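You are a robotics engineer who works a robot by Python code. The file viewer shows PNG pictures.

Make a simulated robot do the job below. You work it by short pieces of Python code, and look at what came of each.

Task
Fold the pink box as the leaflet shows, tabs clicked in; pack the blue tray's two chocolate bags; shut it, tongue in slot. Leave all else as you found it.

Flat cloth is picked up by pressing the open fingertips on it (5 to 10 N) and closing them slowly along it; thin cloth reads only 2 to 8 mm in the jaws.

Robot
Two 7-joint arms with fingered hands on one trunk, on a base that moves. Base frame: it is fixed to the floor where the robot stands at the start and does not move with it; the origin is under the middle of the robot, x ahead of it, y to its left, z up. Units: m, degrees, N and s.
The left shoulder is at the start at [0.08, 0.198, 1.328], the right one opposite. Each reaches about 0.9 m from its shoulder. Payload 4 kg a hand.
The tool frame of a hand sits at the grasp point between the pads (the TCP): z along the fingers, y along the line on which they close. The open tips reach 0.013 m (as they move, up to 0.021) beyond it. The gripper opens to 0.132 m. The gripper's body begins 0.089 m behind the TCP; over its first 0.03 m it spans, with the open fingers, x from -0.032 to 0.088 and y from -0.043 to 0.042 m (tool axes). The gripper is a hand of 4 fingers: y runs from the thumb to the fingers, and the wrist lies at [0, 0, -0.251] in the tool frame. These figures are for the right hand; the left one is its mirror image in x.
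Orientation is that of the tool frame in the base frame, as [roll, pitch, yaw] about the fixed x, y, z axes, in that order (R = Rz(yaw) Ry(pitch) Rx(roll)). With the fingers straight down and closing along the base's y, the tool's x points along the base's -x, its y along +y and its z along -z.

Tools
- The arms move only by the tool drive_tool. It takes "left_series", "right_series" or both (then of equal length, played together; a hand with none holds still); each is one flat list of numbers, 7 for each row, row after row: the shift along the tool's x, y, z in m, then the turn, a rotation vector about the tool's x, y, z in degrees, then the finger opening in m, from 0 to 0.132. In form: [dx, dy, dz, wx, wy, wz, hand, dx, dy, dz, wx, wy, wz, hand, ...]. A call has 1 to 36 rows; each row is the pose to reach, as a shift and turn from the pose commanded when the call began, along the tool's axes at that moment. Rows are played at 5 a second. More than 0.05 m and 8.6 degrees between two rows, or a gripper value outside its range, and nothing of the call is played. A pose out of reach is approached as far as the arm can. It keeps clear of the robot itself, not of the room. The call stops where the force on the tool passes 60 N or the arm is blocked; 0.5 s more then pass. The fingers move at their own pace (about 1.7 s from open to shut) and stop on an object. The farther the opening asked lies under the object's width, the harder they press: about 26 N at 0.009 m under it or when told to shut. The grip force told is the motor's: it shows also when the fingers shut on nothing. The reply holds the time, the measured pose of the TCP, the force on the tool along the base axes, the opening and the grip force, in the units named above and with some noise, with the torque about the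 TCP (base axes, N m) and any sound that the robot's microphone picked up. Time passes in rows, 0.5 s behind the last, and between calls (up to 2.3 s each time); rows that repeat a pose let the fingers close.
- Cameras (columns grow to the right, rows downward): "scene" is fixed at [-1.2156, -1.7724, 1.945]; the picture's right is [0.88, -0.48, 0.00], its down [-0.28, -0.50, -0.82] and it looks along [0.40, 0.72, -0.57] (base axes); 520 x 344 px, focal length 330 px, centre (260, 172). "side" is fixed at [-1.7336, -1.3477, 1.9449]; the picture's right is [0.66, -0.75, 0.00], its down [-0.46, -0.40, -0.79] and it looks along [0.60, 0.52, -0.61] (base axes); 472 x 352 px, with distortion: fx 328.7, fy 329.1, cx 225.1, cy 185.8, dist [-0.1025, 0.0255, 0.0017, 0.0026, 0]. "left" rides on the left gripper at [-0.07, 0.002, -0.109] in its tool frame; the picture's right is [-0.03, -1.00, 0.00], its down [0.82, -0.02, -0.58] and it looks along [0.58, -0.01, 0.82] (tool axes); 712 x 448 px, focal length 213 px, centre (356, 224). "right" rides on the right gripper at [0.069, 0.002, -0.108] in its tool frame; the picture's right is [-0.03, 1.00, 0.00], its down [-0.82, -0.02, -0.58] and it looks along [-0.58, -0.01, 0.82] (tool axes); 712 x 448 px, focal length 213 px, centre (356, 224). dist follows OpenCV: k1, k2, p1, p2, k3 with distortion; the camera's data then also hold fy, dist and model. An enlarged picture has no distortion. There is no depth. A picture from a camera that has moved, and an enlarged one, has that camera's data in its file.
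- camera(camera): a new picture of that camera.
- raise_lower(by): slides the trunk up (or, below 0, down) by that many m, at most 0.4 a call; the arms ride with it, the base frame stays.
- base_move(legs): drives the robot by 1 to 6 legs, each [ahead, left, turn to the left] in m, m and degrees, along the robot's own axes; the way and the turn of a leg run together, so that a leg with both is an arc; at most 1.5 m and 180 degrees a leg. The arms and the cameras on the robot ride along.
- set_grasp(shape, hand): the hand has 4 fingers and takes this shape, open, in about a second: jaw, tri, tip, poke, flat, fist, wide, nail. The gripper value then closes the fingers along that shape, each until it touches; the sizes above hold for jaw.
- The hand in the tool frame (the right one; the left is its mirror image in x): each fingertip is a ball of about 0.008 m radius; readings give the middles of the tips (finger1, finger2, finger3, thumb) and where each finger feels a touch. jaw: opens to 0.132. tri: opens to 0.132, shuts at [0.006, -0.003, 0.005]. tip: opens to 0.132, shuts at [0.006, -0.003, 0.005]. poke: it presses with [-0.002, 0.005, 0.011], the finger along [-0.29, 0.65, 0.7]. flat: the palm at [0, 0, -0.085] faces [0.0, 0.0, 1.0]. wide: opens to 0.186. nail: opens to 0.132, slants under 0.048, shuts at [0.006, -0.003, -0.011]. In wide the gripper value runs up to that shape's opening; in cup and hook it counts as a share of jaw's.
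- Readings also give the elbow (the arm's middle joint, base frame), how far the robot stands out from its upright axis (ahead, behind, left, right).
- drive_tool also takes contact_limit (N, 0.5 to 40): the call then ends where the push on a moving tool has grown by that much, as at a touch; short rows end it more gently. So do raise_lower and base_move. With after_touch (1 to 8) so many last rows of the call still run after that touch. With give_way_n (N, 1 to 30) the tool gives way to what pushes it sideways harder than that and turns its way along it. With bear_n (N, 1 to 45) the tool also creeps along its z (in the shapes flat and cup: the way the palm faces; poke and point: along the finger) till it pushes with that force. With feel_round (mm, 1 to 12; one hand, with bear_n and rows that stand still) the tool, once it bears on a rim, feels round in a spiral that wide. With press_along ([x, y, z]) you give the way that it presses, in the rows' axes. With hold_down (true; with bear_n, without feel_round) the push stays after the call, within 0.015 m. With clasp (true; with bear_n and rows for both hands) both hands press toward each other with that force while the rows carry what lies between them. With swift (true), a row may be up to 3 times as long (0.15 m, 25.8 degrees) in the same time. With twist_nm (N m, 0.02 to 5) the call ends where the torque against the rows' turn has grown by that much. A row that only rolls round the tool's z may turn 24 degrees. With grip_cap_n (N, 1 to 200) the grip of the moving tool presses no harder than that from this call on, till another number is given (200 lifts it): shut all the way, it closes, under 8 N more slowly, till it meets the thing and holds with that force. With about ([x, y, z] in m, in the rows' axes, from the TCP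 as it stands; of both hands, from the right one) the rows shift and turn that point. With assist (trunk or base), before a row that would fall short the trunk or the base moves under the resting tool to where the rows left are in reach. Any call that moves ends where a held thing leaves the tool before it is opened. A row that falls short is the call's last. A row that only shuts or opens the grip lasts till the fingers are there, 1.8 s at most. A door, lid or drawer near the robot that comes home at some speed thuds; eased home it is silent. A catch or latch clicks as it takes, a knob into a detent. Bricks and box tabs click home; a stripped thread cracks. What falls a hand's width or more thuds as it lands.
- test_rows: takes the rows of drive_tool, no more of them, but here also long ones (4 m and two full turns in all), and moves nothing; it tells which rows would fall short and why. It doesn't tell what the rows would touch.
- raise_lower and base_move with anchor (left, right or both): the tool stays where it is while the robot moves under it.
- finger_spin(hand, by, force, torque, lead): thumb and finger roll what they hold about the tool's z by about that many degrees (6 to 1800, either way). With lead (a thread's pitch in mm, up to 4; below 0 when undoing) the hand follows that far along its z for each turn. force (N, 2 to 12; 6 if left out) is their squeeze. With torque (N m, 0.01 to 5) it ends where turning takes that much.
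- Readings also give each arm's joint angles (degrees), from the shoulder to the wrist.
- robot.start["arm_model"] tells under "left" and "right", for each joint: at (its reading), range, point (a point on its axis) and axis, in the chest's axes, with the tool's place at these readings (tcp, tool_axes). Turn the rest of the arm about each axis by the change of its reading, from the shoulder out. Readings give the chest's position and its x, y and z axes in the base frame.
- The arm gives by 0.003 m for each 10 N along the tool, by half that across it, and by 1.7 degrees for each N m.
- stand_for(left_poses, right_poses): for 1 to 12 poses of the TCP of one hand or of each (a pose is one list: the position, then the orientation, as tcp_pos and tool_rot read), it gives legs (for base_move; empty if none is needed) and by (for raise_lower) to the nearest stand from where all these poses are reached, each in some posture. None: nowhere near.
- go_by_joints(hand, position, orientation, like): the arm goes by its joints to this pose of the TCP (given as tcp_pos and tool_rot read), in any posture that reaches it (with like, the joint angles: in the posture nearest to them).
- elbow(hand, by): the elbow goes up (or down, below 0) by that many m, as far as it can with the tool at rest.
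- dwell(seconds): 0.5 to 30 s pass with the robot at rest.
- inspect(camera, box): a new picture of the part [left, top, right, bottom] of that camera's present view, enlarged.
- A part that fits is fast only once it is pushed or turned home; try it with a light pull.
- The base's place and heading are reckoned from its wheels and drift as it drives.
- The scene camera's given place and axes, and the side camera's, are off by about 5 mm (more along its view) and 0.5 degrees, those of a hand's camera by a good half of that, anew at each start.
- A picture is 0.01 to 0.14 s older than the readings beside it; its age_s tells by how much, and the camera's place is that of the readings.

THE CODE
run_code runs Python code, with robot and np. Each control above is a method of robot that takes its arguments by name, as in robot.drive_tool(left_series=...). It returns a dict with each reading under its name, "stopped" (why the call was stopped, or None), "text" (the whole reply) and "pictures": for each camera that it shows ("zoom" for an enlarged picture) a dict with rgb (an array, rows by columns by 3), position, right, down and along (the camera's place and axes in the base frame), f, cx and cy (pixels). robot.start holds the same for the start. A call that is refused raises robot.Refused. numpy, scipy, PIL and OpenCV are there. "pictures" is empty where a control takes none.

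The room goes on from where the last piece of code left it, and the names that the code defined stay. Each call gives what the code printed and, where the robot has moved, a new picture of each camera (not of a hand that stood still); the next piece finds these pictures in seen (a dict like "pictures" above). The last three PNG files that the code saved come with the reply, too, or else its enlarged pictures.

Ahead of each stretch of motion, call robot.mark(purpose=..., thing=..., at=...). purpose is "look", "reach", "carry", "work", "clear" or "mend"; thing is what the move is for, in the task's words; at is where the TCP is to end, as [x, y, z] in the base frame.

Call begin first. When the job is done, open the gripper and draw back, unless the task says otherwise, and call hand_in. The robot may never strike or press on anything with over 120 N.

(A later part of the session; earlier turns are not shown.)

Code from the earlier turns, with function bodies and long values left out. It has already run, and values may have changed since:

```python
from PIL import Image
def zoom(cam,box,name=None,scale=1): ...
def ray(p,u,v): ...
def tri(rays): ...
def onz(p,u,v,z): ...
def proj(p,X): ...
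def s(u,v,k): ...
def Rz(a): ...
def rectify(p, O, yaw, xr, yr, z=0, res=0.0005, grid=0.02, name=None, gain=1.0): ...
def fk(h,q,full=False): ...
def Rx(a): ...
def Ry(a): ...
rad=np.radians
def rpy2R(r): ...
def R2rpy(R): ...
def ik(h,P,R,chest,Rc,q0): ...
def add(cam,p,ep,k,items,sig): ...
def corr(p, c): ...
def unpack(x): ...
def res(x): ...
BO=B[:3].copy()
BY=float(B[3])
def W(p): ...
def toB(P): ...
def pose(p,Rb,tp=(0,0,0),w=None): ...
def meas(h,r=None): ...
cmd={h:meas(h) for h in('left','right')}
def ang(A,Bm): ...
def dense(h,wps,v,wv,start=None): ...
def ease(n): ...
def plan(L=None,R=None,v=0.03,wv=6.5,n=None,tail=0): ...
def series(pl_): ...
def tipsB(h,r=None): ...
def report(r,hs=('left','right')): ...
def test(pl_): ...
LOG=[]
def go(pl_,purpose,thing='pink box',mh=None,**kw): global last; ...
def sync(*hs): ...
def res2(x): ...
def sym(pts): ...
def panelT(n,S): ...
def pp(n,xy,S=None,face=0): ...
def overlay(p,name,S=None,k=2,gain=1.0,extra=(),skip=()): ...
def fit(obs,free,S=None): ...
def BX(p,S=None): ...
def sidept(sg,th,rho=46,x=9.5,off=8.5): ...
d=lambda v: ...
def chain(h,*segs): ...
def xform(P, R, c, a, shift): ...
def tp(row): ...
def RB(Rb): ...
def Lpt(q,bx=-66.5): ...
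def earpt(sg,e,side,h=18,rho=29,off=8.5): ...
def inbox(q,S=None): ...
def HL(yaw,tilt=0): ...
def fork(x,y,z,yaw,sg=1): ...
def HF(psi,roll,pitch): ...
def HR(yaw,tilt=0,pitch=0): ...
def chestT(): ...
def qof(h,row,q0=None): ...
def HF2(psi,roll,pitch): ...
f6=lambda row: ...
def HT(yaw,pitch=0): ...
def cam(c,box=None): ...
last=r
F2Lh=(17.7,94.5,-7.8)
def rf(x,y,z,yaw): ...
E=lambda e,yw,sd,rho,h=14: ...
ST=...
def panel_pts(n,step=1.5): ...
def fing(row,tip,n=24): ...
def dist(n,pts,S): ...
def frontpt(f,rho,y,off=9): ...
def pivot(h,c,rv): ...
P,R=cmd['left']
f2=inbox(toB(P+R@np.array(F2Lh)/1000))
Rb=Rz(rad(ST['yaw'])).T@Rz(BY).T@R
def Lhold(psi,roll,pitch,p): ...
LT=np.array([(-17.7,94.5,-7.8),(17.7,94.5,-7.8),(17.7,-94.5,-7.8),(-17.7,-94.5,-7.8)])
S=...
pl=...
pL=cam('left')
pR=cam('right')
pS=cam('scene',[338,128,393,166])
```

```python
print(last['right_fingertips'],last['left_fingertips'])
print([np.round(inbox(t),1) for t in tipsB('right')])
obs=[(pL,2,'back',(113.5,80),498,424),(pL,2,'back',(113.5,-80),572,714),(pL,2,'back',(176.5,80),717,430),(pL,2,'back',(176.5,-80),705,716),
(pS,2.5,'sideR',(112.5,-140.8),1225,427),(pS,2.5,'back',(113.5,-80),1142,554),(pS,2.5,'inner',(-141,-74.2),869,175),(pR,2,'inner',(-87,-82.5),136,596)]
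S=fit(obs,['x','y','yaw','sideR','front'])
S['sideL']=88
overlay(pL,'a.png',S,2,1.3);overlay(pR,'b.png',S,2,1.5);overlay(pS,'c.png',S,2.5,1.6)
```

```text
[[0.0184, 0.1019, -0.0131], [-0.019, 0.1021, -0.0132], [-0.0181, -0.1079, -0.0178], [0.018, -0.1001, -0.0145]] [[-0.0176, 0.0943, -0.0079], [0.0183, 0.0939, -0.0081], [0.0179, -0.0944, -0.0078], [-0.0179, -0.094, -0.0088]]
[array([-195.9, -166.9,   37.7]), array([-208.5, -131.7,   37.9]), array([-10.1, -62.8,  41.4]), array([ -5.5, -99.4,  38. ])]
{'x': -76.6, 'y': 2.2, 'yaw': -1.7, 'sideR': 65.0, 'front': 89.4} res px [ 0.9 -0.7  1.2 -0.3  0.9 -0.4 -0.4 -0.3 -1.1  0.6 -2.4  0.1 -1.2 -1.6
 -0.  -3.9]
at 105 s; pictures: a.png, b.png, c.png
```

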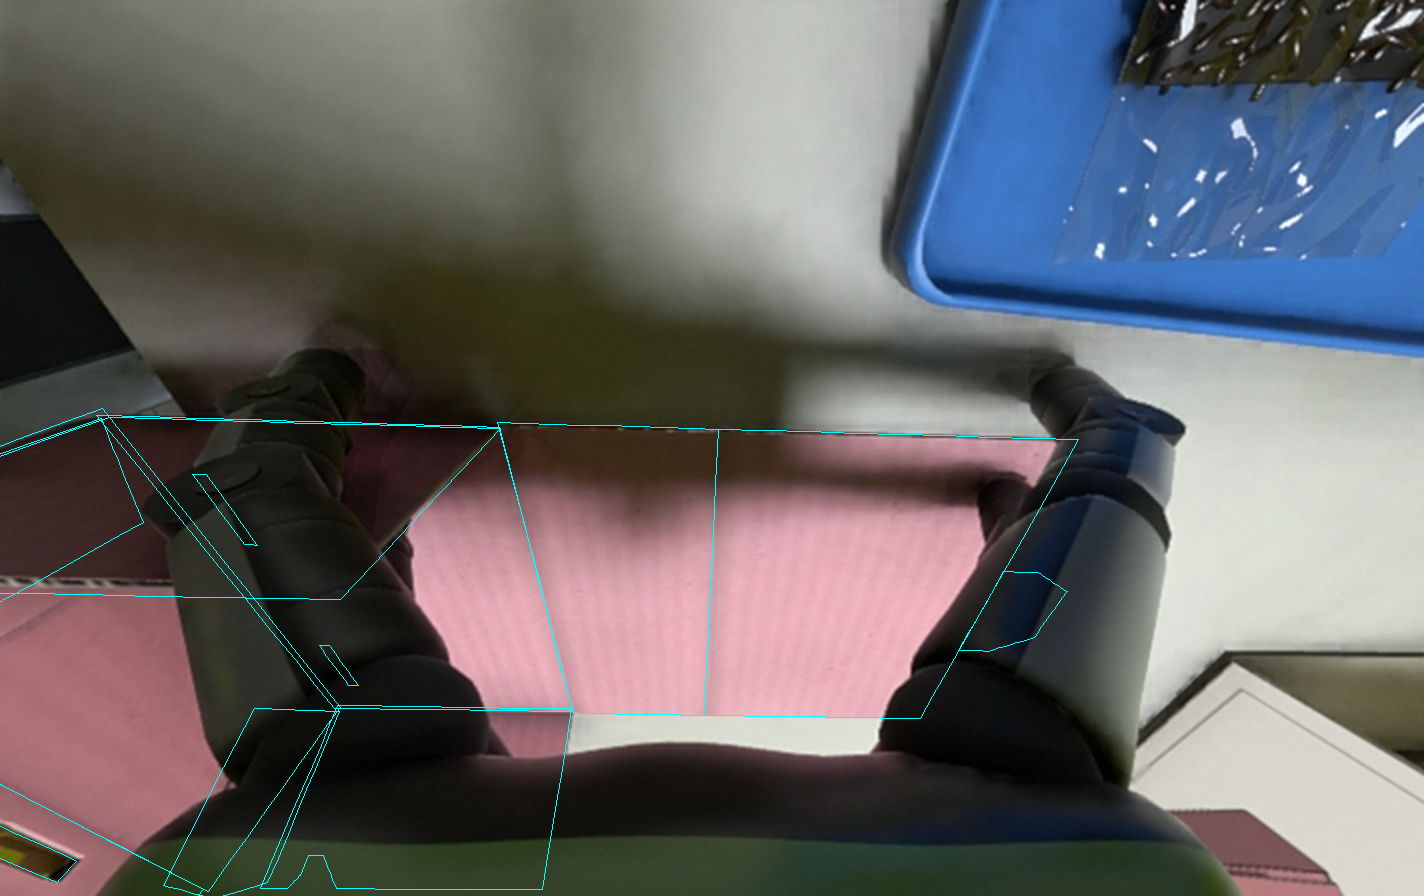

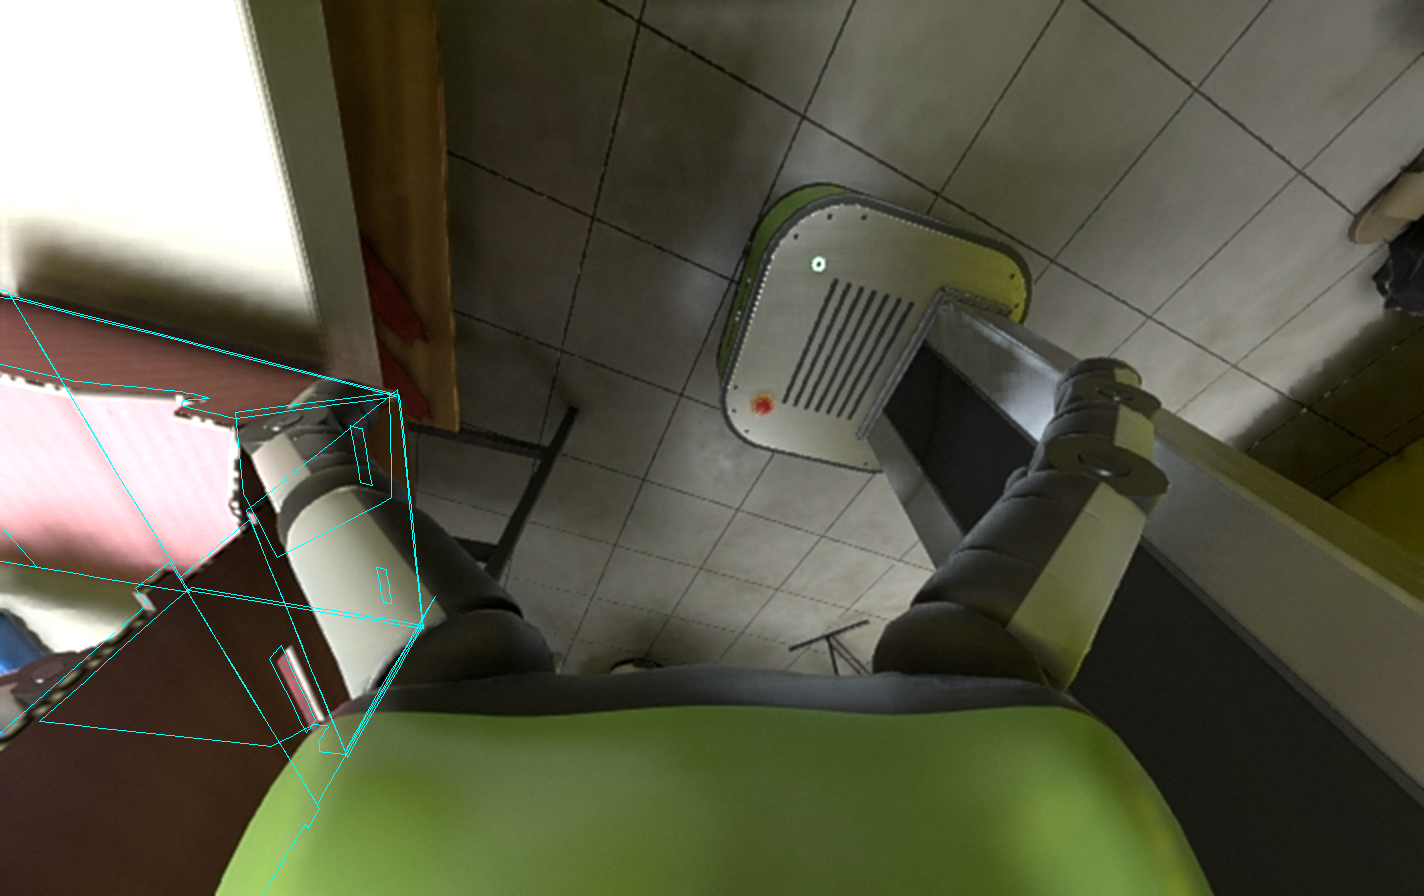

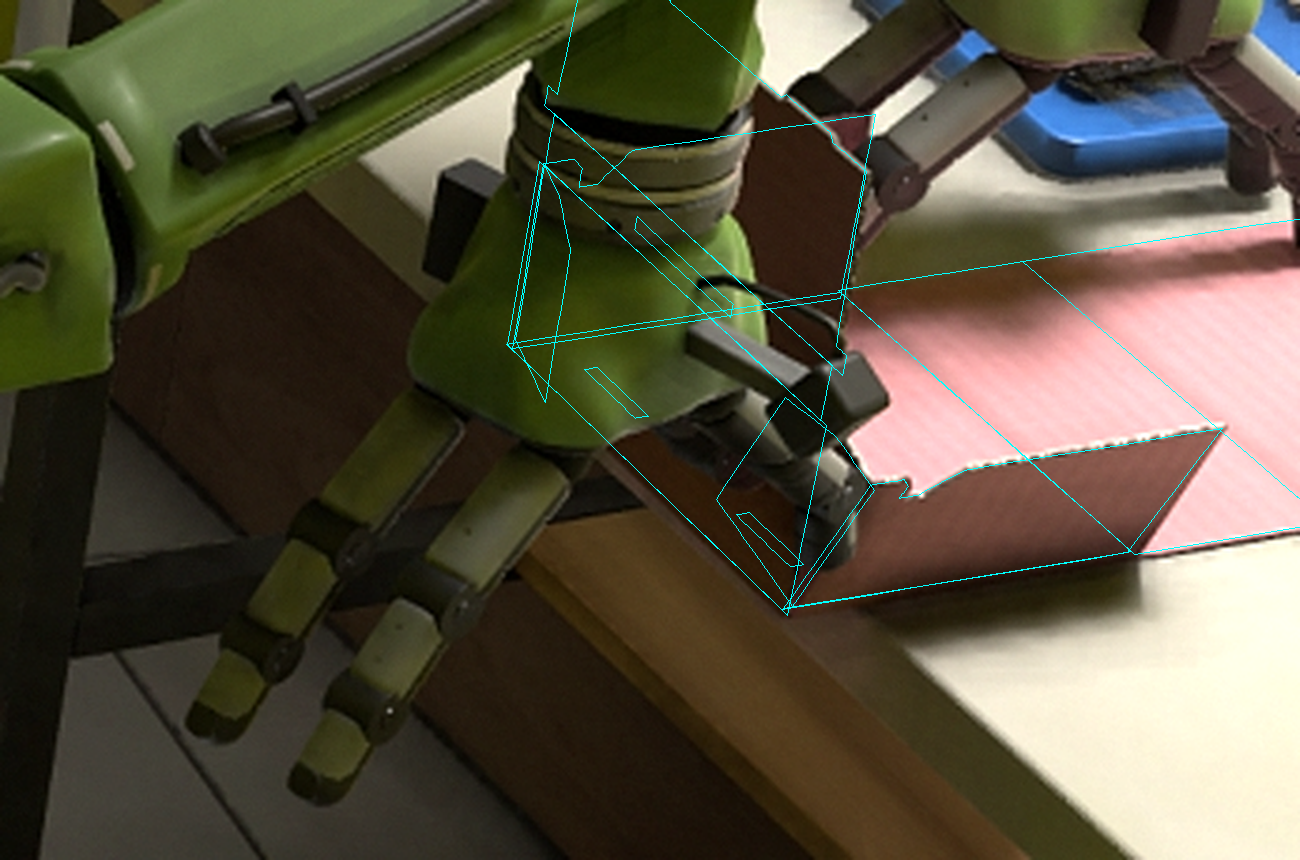

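```python
ST.update(S);ST['sideL']=86;ST['earR']=88;ST['earL']=88
for r in LOG:
    for h in('left','right'):
        t=r.get(h+'_touch')
        if t and any(isinstance(a,(list,tuple)) for a in t):
            print(r['clock'],h[0],r[h+'_shape'],r[h+'_width'],r['stopped'] and r['stopped'][:12],[ (i,np.round(np.array(r[h+'_fingertips'][i])*1000,1).tolist(),np.round((np.array(a)-r[h+'_fingertips'][i])*1000).tolist()) for i,a in enumerate(t) if isinstance(a,(list,tuple))],r[h+'_force'])
print(robot.start['text'][:1500])
```

```text
12.3 l wide 0.1855 stopped in r [(0, [-18.5, 101.0, -10.9], [0.0, 1.0, 6.0]), (1, [17.3, 101.7, -11.8], [1.0, -1.0, 7.0])] [-0.1, -1.2, 2.6]
15.2 l wide 0.186 None [(0, [-18.2, 102.3, -13.2], [-0.0, 1.0, 7.0]), (1, [17.3, 101.7, -11.8], [1.0, -0.0, 6.0])] [0.1, 0.5, 9.2]
22.9 l wide 0.186 None [(0, [-18.3, 102.0, -13.0], [0.0, 0.0, 6.0]), (1, [18.3, 102.2, -11.9], [-1.0, -0.0, 6.0])] [-1.4, 0.9, 7.7]
22.9 r wide 0.1858 None [(1, [-18.9, 102.7, -12.5], [-4.0, 8.0, 2.0])] [-0.4, -0.3, -0.6]
24.1 l wide 0.1861 None [(0, [-18.1, 102.8, -14.3], [0.0, 1.0, 8.0]), (1, [17.7, 102.0, -12.9], [0.0, 0.0, 6.0])] [-0.2, 1.3, 9.0]
27.2 l wide 0.1857 None [(0, [-17.4, 102.2, -12.9], [-1.0, 0.0, 6.0]), (1, [17.7, 102.0, -12.9], [1.0, 0.0, 5.0])] [0.0, 0.2, 7.3]
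28.5 l wide 0.186 None [(0, [-17.6, 103.9, -13.8], [-1.0, 0.0, 6.0]), (1, [18.2, 103.9, -13.7], [-1.0, 0.0, 5.0])] [-0.2, 0.6, 6.9]
32.7 l wide 0.1859 None [(0, [-17.5, 102.2, -13.1], [-0.0, 1.0, 6.0]), (1, [18.1, 102.3, -12.2], [-0.0, -1.0, 5.0])] [1.4, 1.8, 7.8]
39.8 r wide 0.186 None [(0, [17.7, 103.9, -13.4], [0.0, 0.0, 5.0]), (1, [-18.4, 102.5, -14.0], [-0.0, 1.0, 6.0])] [2.0, -2.6, 9.2]
43.5 l wide 0.1858 None [(1, [17.8, 103.9, -13.8], [-4.0, 9.0, 2.0])] [0.0, 0.7, 0.3]
43.5 r wide 0.186 None [(0, [18.0, 102.9, -14.3], [0.0, 1.0, 6.0]), (1, [-18.3, 103.1, -12.9], [0.0, 0.0, 5.0])] [0.5, -1.1, 7.8]
45.4 l wide 0.1858 stopped in r [(0, [-17.5, 102.2, -13.1], [-3.0, 7.0, 4.0]), (1, [17.3, 101.1, -10.9], [1.0, 4.0, 6.0])] [0.5, 2.1, 1.8]
45.4 r wide 0.1859 stopped in r [(0, [17.5, 102.1, -13.4], [1.0, 1.0, 7.0]), (1, [-18.3, 103.1, -12.9], [0.0, -0.0, 6.0])] [0.1, -1.9, 10.7]
51.0 r wide 0.1859 None [(0, [17.9, 102.7, -13.8], [-1.0, 0.0, 7.0]), (1, [-17.8, 102.4, -14.0], [-1.0, 0.0, 6.0])] [-0.2, -1.2, 10.4]
57.6 l wide 0.1857 None [(1, [17.7, 112.9, -22.6], [5.0, 5.0, 1.0])] [-0.5, -0.2, 0.4]
57.6 r wide 0.1859 None [(0, [16.6, 103.2, -13.1], [1.0, -1.0, 6.0]), (1, [-17.8, 102.4, -14.0], [-1.0, -0.0, 7.0])] [1.1, -0.8, 10.5]
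59.3 l wide 0.1857 None [(1, [18.4, 105.2, -15.0], [5.0, 9.0, -0.0])] [-0.5, 0.3, 0.5]
59.3 r wide 0.1858 None [(0, [18.2, 101.9, -12.9], [-0.0, 1.0, 5.0]), (1, [-17.8, 103.0, -13.2], [0.0, 1.0, 6.0])] [-0.4, -0.5, 10.2]
61.6 r wide 0.1861 None [(0, [18.3, 102.8, -13.2], [-0.0, 0.0, 5.0]), (1, [-17.8, 103.0, -13.2], [-1.0, 1.0, 6.0])] [1.6, -0.4, 8.9]
65.9 r wide 0.1861 None [(0, [18.3, 102.8, -13.2], [-0.0, -0.0, 6.0]), (1, [-17.8, 103.0, -13.2], [0.0, -0.0, 6.0])] [0.7, -0.5, 10.8]
76.9 l wide 0.1858 None [(0, [-18.4, 101.3, -12.7], [0.0, 2.0, 5.0])] [1.1, 0.6, 10.6]
81.4 l wide 0.1728 None [(1, [17.2, 95.5, -8.9], [4.0, 4.0, 4.0])] [0.2, 1.5, 13.1]
87.5 l wide 0.1728 None [(1, [18.3, 95.1, -8.1], [3.0, 5.0, 4.0])] [0.7, 1.4, 12.9]
90.5 l wide 0.173 None [(1, [18.3, 95.1, -8.1], [3.0, 3.0, 5.0])] [-0.4, 0.8, 13.5]
90.5 r wide 0.1827 None [(3, [19.1, -98.8, -12.3], [4.0, -7.0, -3.0])] [-1.0, -0.9, -0.7]
96.0 l wide 0.1729 None [(1, [18.5, 94.8, -7.4], [2.0, 4.0, 4.0])] [-1.4, 1.5, 13.5]
99.9 l wide 0.1724 None [(1, [18.5, 94.8, -7.4], [1.0, 2.0, 5.0])] [-1.2, 2.4, 12.4]
99.9 r wide 0.1852 None [(2, [-17.8, -103.1, -12.9], [4.0, -5.0, -5.0])] [-1.4, 0.6, -1.0]
102.0 l wide 0.1724 None [(1, [17.9, 93.8, -6.9], [1.0, 3.0, 5.0])] [0.8, -1.0, 13.0]
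102.0 r wide 0.1851 None [(2, [-18.3, -102.0, -13.5], [5.0, -10.0, 3.0])] [-1.2, 0.1, 0.0]
105.0 l wide 0.173 None [(1, [18.3, 93.9, -8.1], [1.0, 0.0, 6.0]), (2, [17.9, -94.4, -7.8], [1.0, -1.0, 5.0])] [-2.3, 2.9, 13.7]
105.0 r wide 0.1853 None [(2, [-18.1, -107.9, -17.8], [4.0, -10.0, -1.0])] [-1.7, -0.2, -0.5]
clock: 0.0
left_tcp_pos: [0.4584, -0.0073, 0.9273]
left_tool_rot: [180.0, 0.0, -180.0]
left_force: [-0.4, 0.3, 0.5]
left_wrist_torque: [-0.01, 0.02, 0.03]
left_width: 0.132
left_finger_force: 0.1
left_shape: jaw
left_fingertips: [[-0.0178, 0.0738, 0.0051], [0.0178, 0.0746, 0.005], [0.0183, -0.0737, 0.0055], [-0.0184, -0.0738, 0.0055]]
left_joint angles: [-28.3, -0.9, 46.5, 72.4, 106.4, 163.2, -135.3]
left_elbow: [0.2048, 0.1303, 1.0652]
right_tcp_pos: [0.2565, -0.3815, 0.8978]
right_tool_rot: [-180.0, 0.0, 180.0]
right_force: [-0.8, -0.2, 0.8]
right_wrist_torque: [-0.01, -0.02, -0.02]
right_width: 0.132
right_finger_force: 0.1
right_shape: jaw
right_fingertips: [[0.0181, 0.0738, 0.0051], [-0.018, 0.0745, 0.005], [-0.0179, -0.0744, 0.0046], [0.0177, -0.0736, 0.0049]]
right_joint angles: [46.5, -37.7, 49.4, 106.3, 106.1, 163.6, -30.4]
right_elbow: [0.0579, -0.173, 1.0391]
trunk travel left (down, up): [-0.738, 0.102]
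robot x, y, heading: [-0.004, 0.0014, -0.3]
stands out: [0.554, 0.275, 0.289, 0.465]
chest position: [0.0015, -0.0011, 1.3279]
chest axes: [[1.0, 0.0, -0.0013], [0.0, 1.0, 0.0008], [0.0013, -0.0008, 1.0]]
at 105 s; pictures: none, as the robot has not moved
```

```python
def intool(p,h,u,v,k,x,r=None):
    P,R=meas(h,r);o,dd=ray(p,*s(u,v,k));o=R.T@(o-P)*1000;dd=R.T@dd;return np.round(o+dd*(x-o[0])/dd[0],1)
for x in (26,28,30):
    print('R',x,[intool(pR,'right',u,v,2,x).tolist() for u,v in[(1108,392),(1103,462),(283,424)]])
    print('L',x,[intool(pL,'left',u,v,2,-x).tolist() for u,v in[(268,390),(222,478),(1135,415)]])
p0=robot.start['pictures']['right']
Image.fromarray(np.clip(p0['rgb']*1.6,0,255).astype('u1')).resize((1424,896),Image.LANCZOS).save('a.png')
z=cam('right',[100,160,300,380]);Image.fromarray(np.clip(z['rgb']*2.0,0,255).astype('u1')).resize((z['rgb'].shape[1]*2,z['rgb'].shape[0]*2),Image.LANCZOS).save('b.png')
z=cam('side',[290,105,345,150]);Image.fromarray(np.clip(z['rgb']*1.6,0,255).astype('u1')).resize((z['rgb'].shape[1]*2,z['rgb'].shape[0]*2),Image.LANCZOS).save('c.png')
```

```text
R 26 [[26.0, 88.6, -30.4], [26.0, 68.8, -55.6], [26.0, -88.6, -38.8]]
L 26 [[-26.0, 94.2, -23.4], [-26.0, 77.5, -52.2], [-26.0, -90.7, -25.8]]
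R 28 [[28.0, 84.8, -34.1], [28.0, 65.9, -58.2], [28.0, -84.7, -42.1]]
L 28 [[-28.0, 90.1, -27.1], [-28.0, 74.1, -54.5], [-28.0, -86.5, -29.3]]
R 30 [[30.0, 81.0, -37.7], [30.0, 63.0, -60.7], [30.0, -80.7, -45.5]]
L 30 [[-30.0, 86.0, -30.7], [-30.0, 70.7, -56.9], [-30.0, -82.4, -32.8]]
at 105 s; pictures: a.png, b.png, c.png
```

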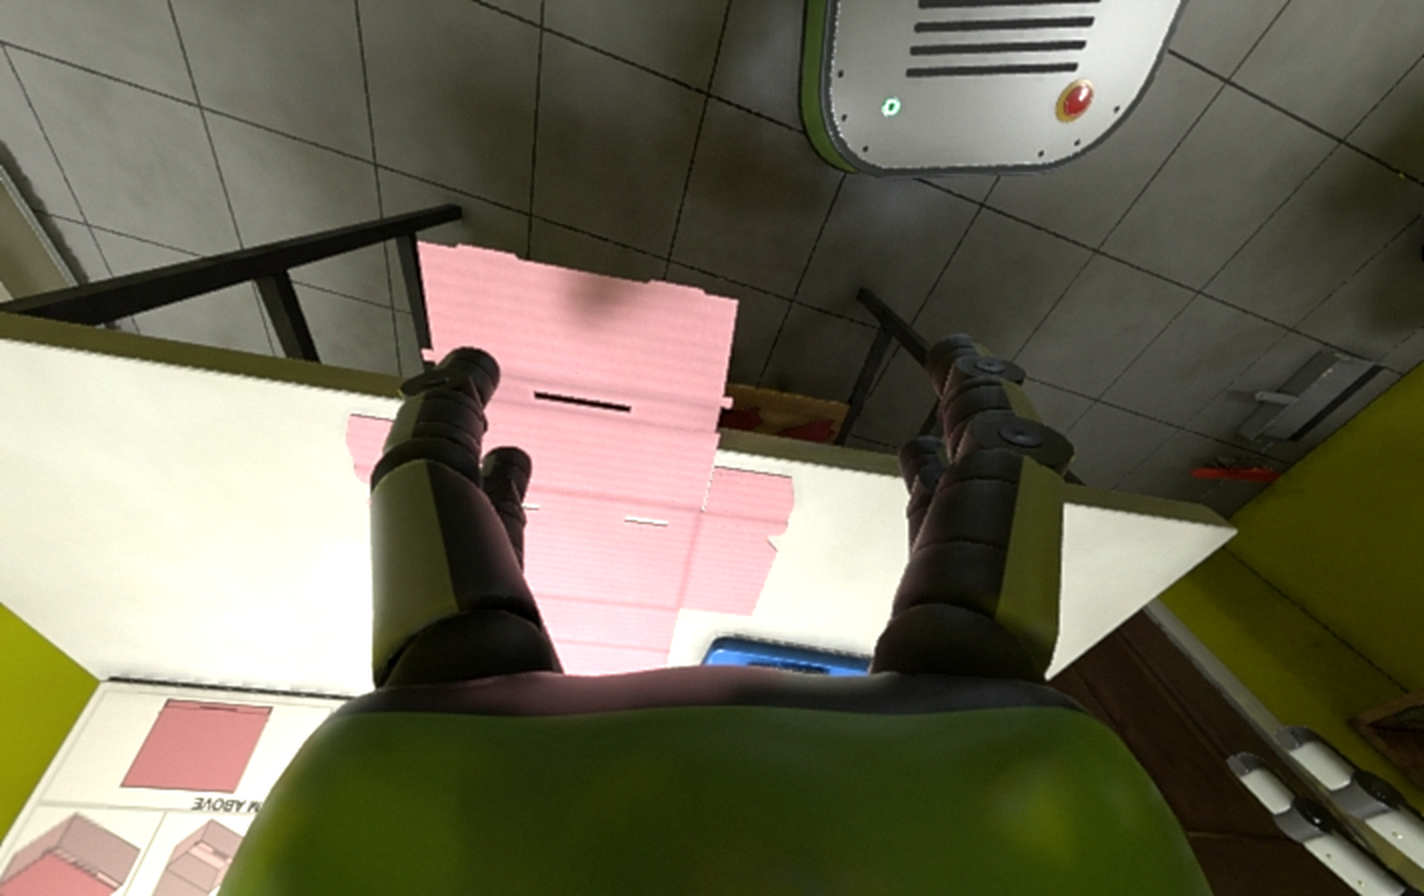

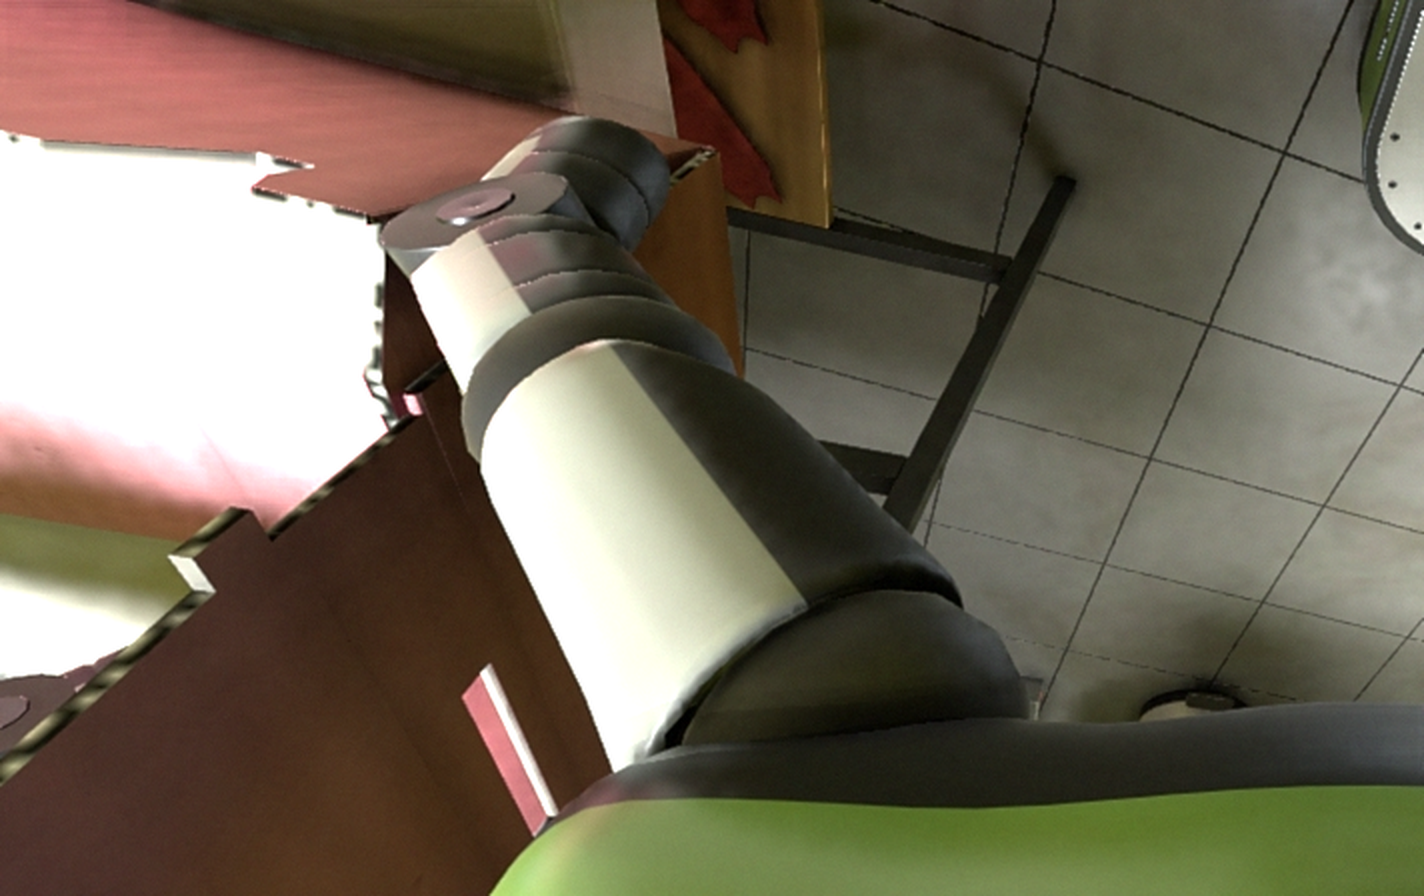

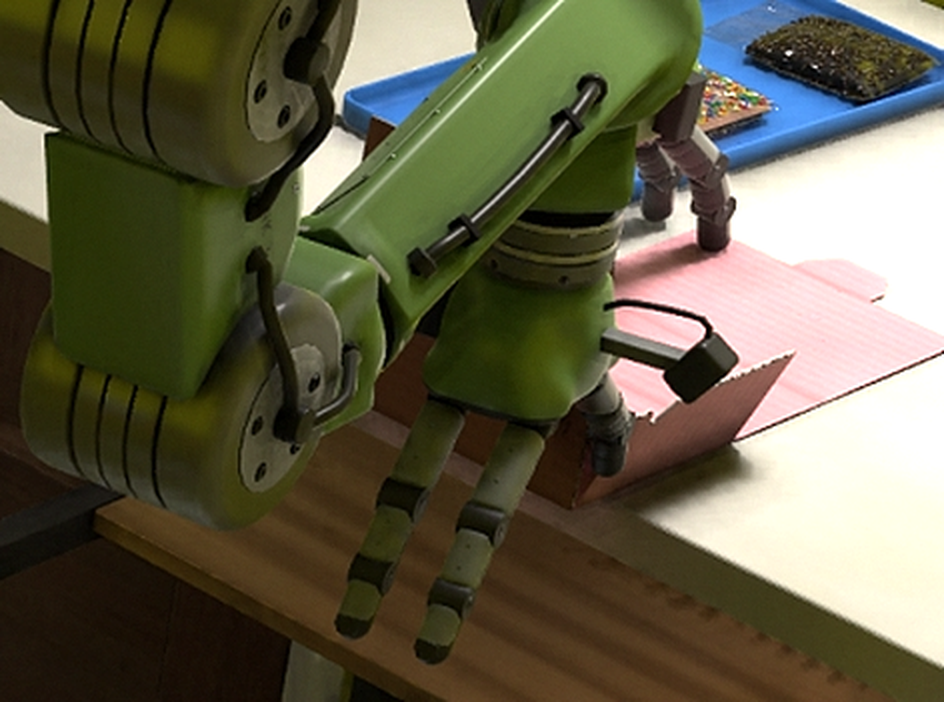

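```python
ST['sideL']=85.3
F3x=(-18.1,-107.9,-17.8);TH172=(18,-94.3,-8)
P,R=cmd['right'];print('cmd f3',inbox(toB(P+R@np.array(F3x)/1000)),ang(R,Rz(BY)@HT(-70.4)))
wps=[pose(BX((-12.6,-75,41.4)),HT(-64),F3x,0.186),pose(BX((-12.6,-76,41.4)),HT(-50),F3x,0.186),pose(BX((-12.6,-66,41.4)),HT(-50),F3x,0.186),pose(BX((4.7,-87.0,35)),HT(-50),TH172,0.172)]
pl=plan(R=wps,L=[Lhold(0,8,0.2,(77.2,59.3,-2.7))],v=0.009,wv=4,tail=2)
for row in pl['right']:
    print(round(row[2],3),[np.round(inbox(toB(row[0]+row[1]@np.array(t)/1000)),1).tolist() for t in(F3x,(18,-100.3,-14),(18,-89,-37))],np.round(qof('right',row)[1],2))
```

```text
cmd f3 [-12.8611 -63.5697  42.1296] 0.016929183192405342
0.186 [[-12.8, -65.8, 42.0], [-7.2, -102.2, 38.2], [-17.8, -106.2, 61.2]] 0.0
0.186 [[-12.7, -69.6, 41.7], [-5.8, -105.9, 37.9], [-16.3, -110.2, 60.9]] 0.0
0.186 [[-12.6, -73.6, 41.4], [-4.2, -109.5, 37.6], [-14.5, -114.3, 60.6]] 0.0
0.186 [[-13.0, -76.0, 41.4], [-2.6, -111.4, 37.6], [-12.6, -116.7, 60.6]] 0.0
0.186 [[-12.2, -78.0, 41.4], [0.4, -112.7, 37.6], [-9.2, -118.6, 60.6]] 0.0
0.186 [[-11.3, -78.9, 41.4], [3.6, -112.7, 37.6], [-5.6, -119.3, 60.6]] 0.0
0.186 [[-12.2, -76.8, 41.4], [4.9, -109.5, 37.6], [-3.8, -116.6, 60.6]] 0.0
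0.186 [[-12.6, -69.4, 41.4], [4.8, -102.0, 37.6], [-3.8, -109.2, 60.6]] 0.0
0.181 [[-11.8, -60.8, 41.9], [5.6, -93.3, 38.1], [-3.0, -100.6, 61.1]] 0.0
0.175 [[-9.6, -54.1, 43.6], [7.7, -86.6, 39.8], [-0.9, -93.9, 62.8]] 0.0
0.172 [[-8.1, -50.6, 44.8], [9.3, -83.1, 41.0], [0.6, -90.4, 64.0]] 0.0
0.172 [[-8.1, -50.6, 44.8], [9.3, -83.1, 41.0], [0.6, -90.4, 64.0]] 0.0
0.172 [[-8.1, -50.6, 44.8], [9.3, -83.1, 41.0], [0.6, -90.4, 64.0]] 0.0
at 105 s; pictures: none, as the robot has not moved
```

```python
wps=[pose(BX((-12.6,y,41.4)),HT(a),F3x,0.186) for y,a in[(-69,-68),(-74.5,-64),(-76,-59),(-76,-54),(-74,-50),(-66,-50)]]+[pose(BX((4.7,-87.0,35)),HT(-50),TH172,0.172)]
pl=plan(R=wps,L=[Lhold(0,8,0.2,(77.2,59.3,-2.7))],v=0.009,wv=4,tail=2)
ws=[r_[2] for r_ in pl['right']];print(np.round(ws,3))
r=go(pl,'work',mh='right')
def look(S=None,side=False,sb=[338,128,393,166],g=(1.3,1.5,1.6)):
    global pL,pR,pS
    S=S or ST
    pL=cam('left');pR=cam('right');pS=cam('scene',sb)
    overlay(pL,'a.png',S,2,g[0]);overlay(pR,'b.png',S,2,g[1]);overlay(pS,'c.png',S,2.5,g[2])
def tb(h): print(h,'tips box',[np.round(inbox(t),1).tolist() for t in tipsB(h)],'tool',np.round(np.array(last[h+'_fingertips'])*1000,1).tolist())
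tb('right');tb('left')
ST['sideR']=90;ST['sideL']=89;ST['front']=82
look()
```

```text
[0.186 0.186 0.186 0.186 0.186 0.186 0.186 0.186 0.181 0.175 0.172 0.172
 0.172]
stopped: stopped in row 12 (right hand): the held thing left the tool; the commanded pose is now the measured one clock 107.9
   left_force: [-0.9, 1.0, 5.8]
   left_wrist_torque: [-0.08, 0.28, 0.05]
   left_width: 0.1713
   left_finger_force: 0.1
   left_touch: [-, [0.0186, 0.0911, -0.0008], [0.0195, -0.0939, -0.0009], -]
   left_joint angles: [-20.8, 45.8, 6.3, 28.7, 142.7, 100.0, -11.1]
   right_force: [-1.7, -0.4, -1.5]
   right_wrist_torque: [-0.04, 0.08, 0.05]
   right_width: 0.1595
   right_finger_force: 0.0
   right_touch: [-, -, [-0.0139, -0.0928, -0.0334], [0.0184, -0.0988, -0.0084]]
   right_joint angles: [-4.2, -36.6, 46.5, 94.5, 132.0, 131.9, -81.2]
   left joints allow a turn about the tool's z of: [160.0, -180.0]
   right joints allow a turn about the tool's z of: [260.0, -100.0]
   stopped in row 12 (right hand): the held thing left the tool; the commanded pose is now the measured one
left tcpB [102.6  71.8   2.2] err [0. 0. 0.] 0.0 tipsB [[8.7, 90.2, 12.6], [11.0, 55.4, 6.2], [196.4, 51.3, 7.4], [197.0, 86.6, 12.6]]
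right tcpB [-160.1 -132.9   26. ] err [0. 0. 0.] 0.0 tipsB [[-222.1, -204.4, 32.9], [-243.6, -174.7, 32.9], [-97.1, -61.1, 34.1], [-77.2, -90.9, 33.2]]
right tips box [[-139.2, -210.9, 32.9], [-161.6, -181.9, 32.9], [-18.6, -63.9, 34.1], [2.1, -93.1, 33.2]] tool [[18.1, 92.8, -7.0], [-18.5, 91.5, -6.8], [-17.8, -93.9, -8.0], [17.9, -91.2, -7.3]]
left tips box [[82.6, 90.5, 12.6], [85.9, 55.9, 6.2], [271.4, 57.3, 7.4], [270.9, 92.6, 12.6]] tool [[-17.6, 94.3, -7.9], [17.6, 91.3, -5.7], [17.8, -94.2, -7.9], [-17.9, -94.0, -8.8]]
at 108 s; pictures: scene, right, left, side, a.png, b.png, c.png
```

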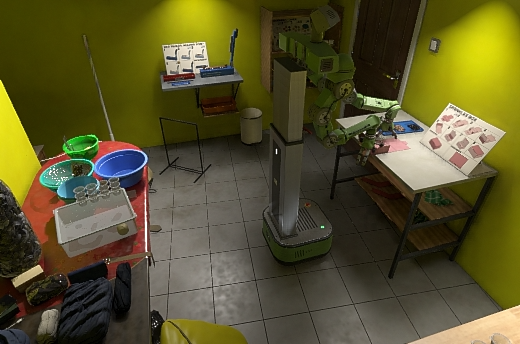

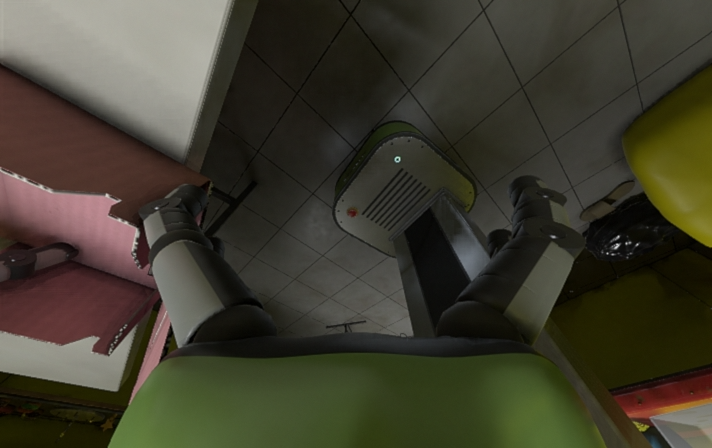

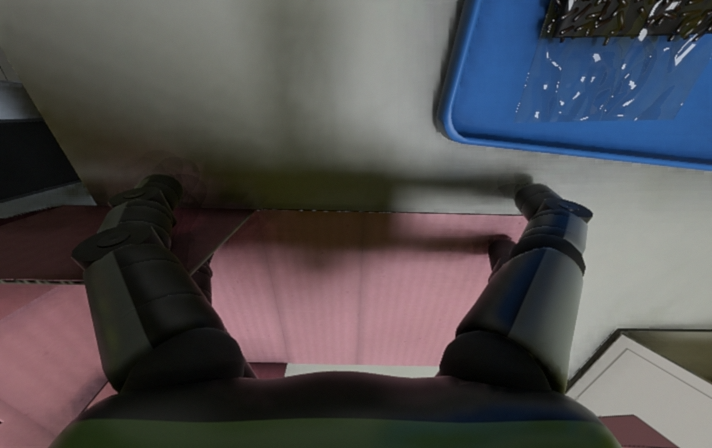

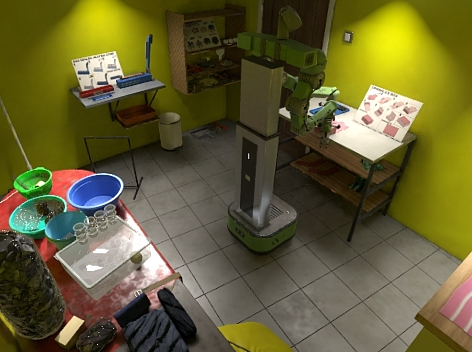

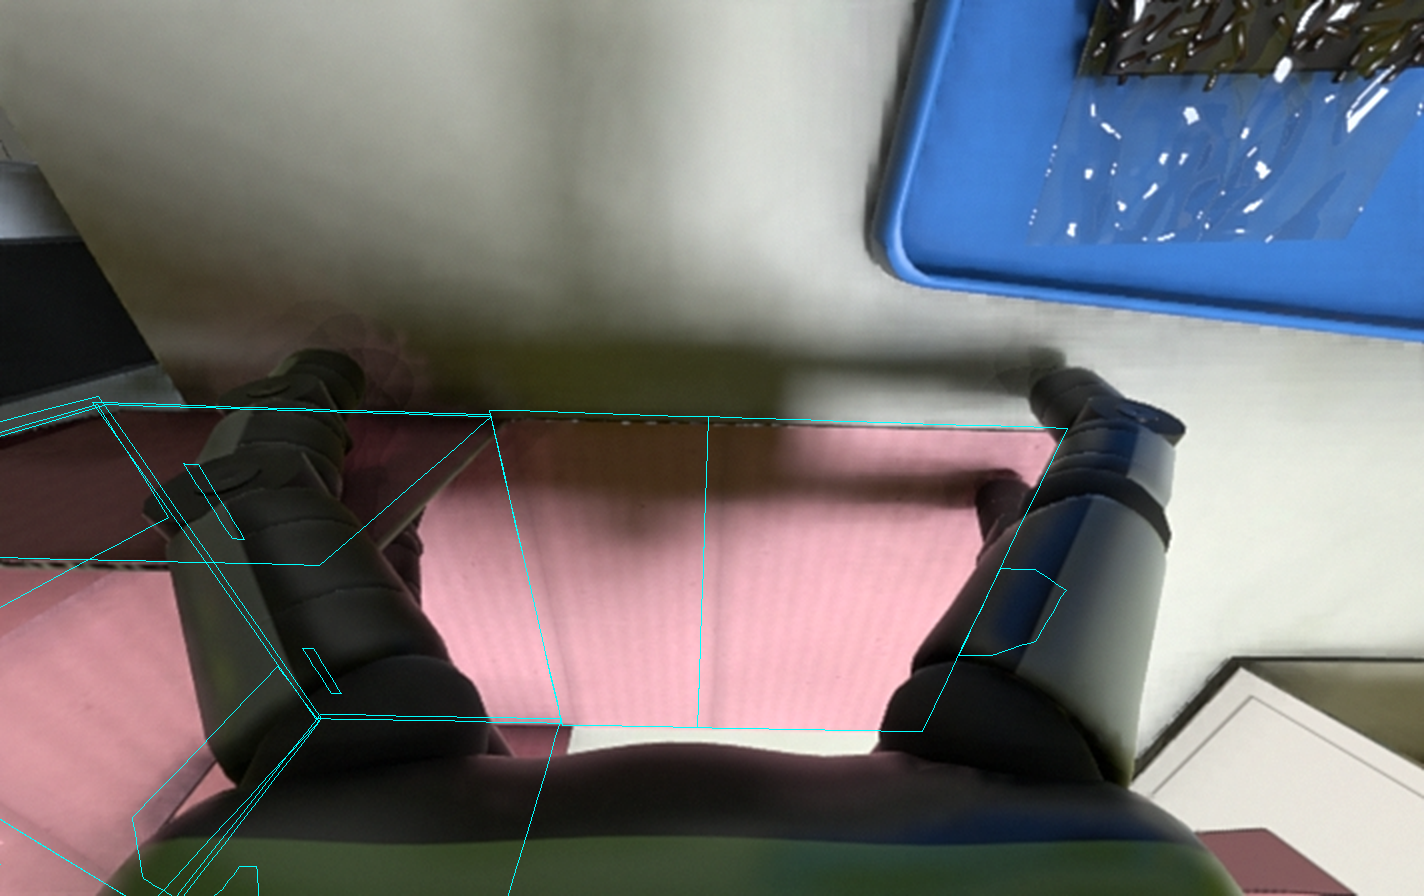

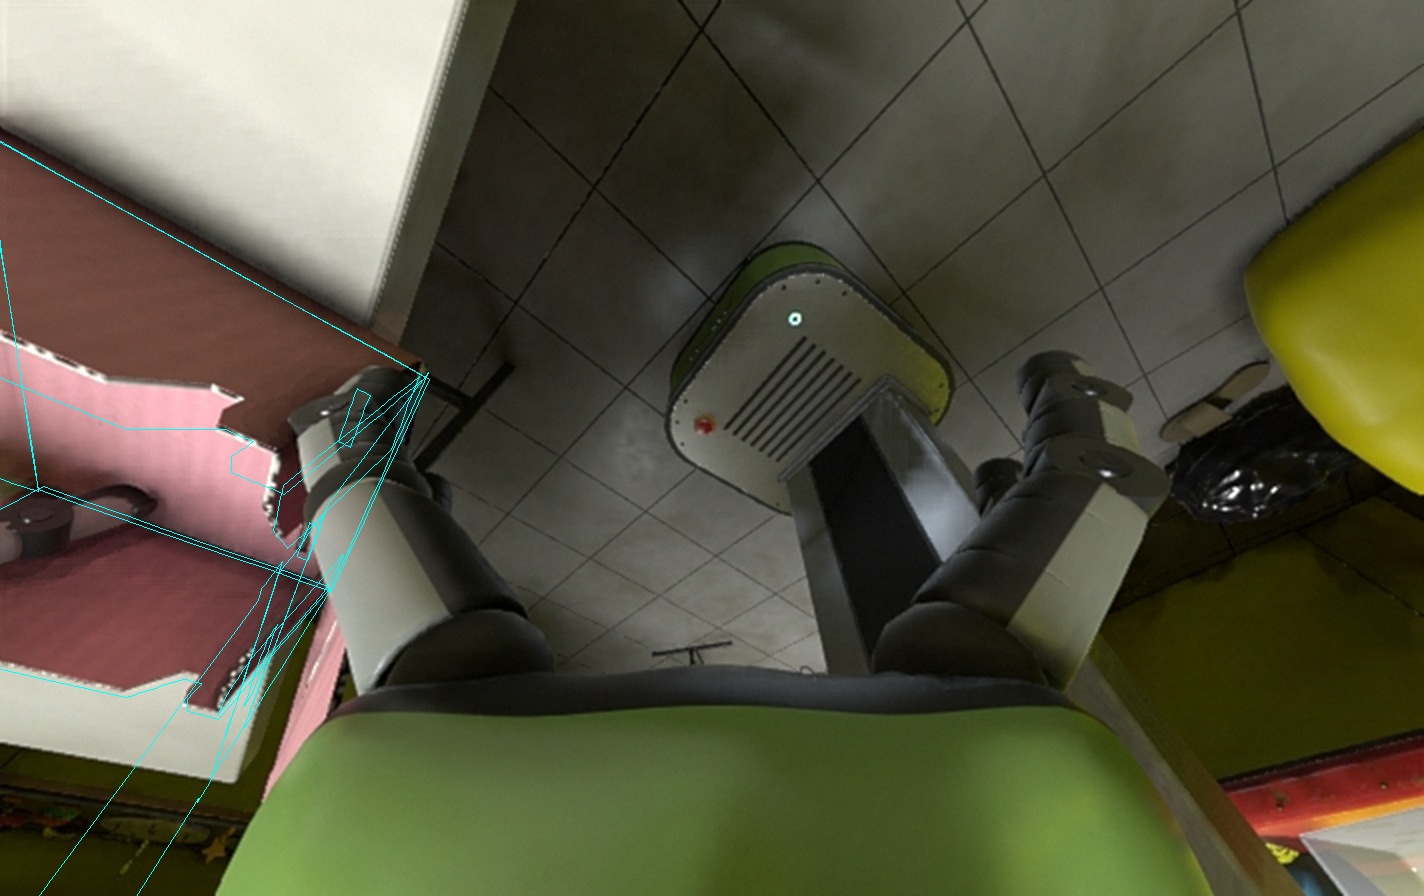

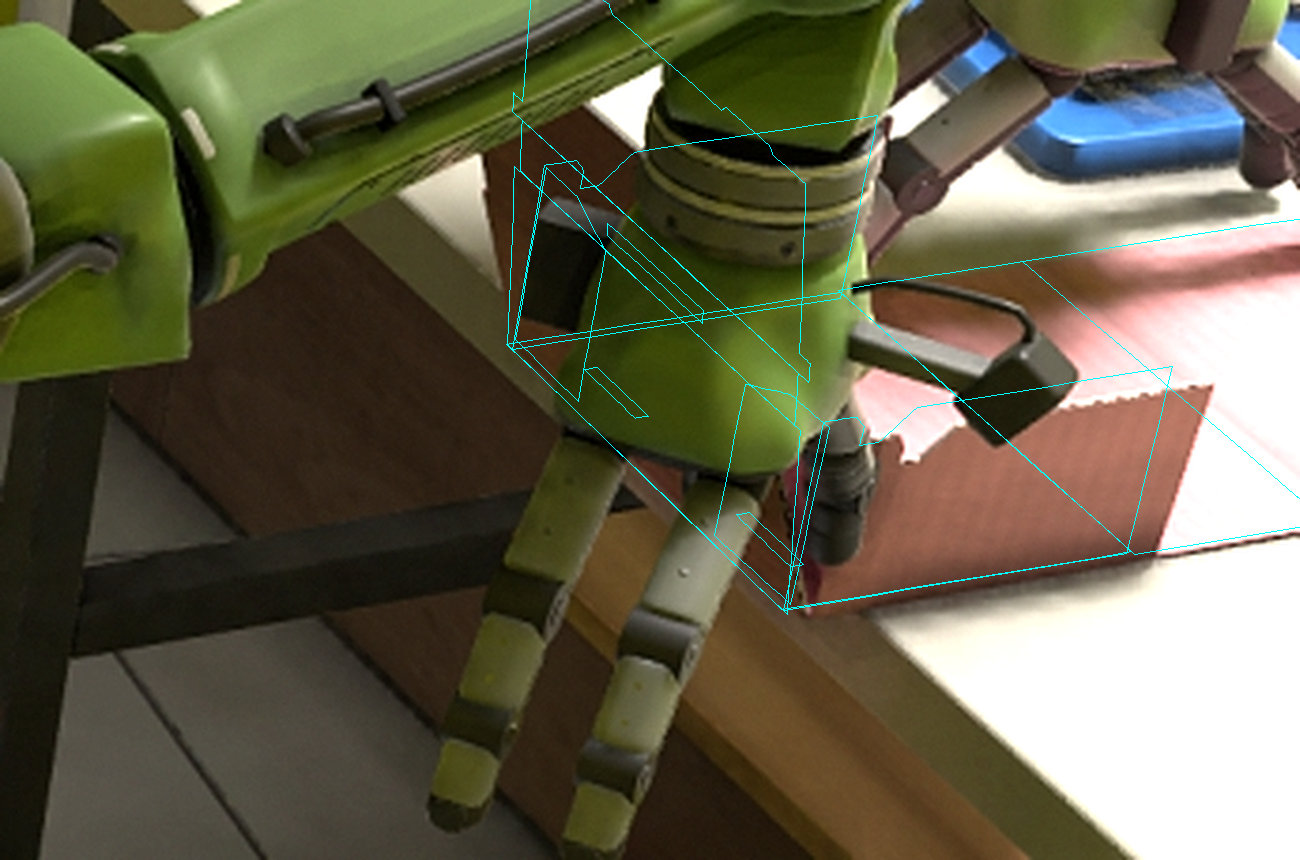

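```python
obs=[(pL,2,'back',(113.5,80),510,419),(pL,2,'back',(113.5,-80),572,727),(pL,2,'back',(176.5,80),727,423),(pL,2,'back',(176.5,-80),712,729),
(pS,2.5,'sideR',(112.5,-140.8),1213,385),(pS,2.5,'back',(113.5,-80),1160,554),(pS,2.5,'base',(0,-80),806,615,1),(pR,2,'sideL',(1.5,140.8),218,710),(pR,2,'sideR',(1.5,-140.8),277,452),(pS,2.5,'front',(-63,80),486,185,1)]
S=fit(obs,['x','y','yaw','sideR','sideL','front'])
overlay(pL,'a.png',S,2,1.3);overlay(pR,'b.png',S,2,1.5);overlay(pS,'c.png',S,2.5,1.6)
ST.update(S);tb('right');tb('left')
```

```text
{'x': -72.2, 'y': -0.4, 'yaw': -1.6, 'sideR': 80.8, 'sideL': 95.6, 'front': 70.7} res px [-1.4 -0.7  0.9  0.4 -2.3  0.4 -2.3  0.6 -0.8  0.9 -2.3  0.8 -1.8  2.7
 -4.3 -1.8 -2.4 -0.8  0.   0.1]
right tips box [[-144.1, -208.1, 32.9], [-166.4, -179.1, 32.9], [-23.2, -61.4, 34.1], [-2.5, -90.6, 33.2]] tool [[18.1, 92.8, -7.0], [-18.5, 91.5, -6.8], [-17.8, -93.9, -8.0], [17.9, -91.2, -7.3]]
left tips box [[78.4, 92.8, 12.6], [81.6, 58.1, 6.2], [267.1, 59.1, 7.4], [266.7, 94.5, 12.6]] tool [[-17.6, 94.3, -7.9], [17.6, 91.3, -5.7], [17.8, -94.2, -7.9], [-17.9, -94.0, -8.8]]
at 108 s; pictures: a.png, b.png, c.png
```

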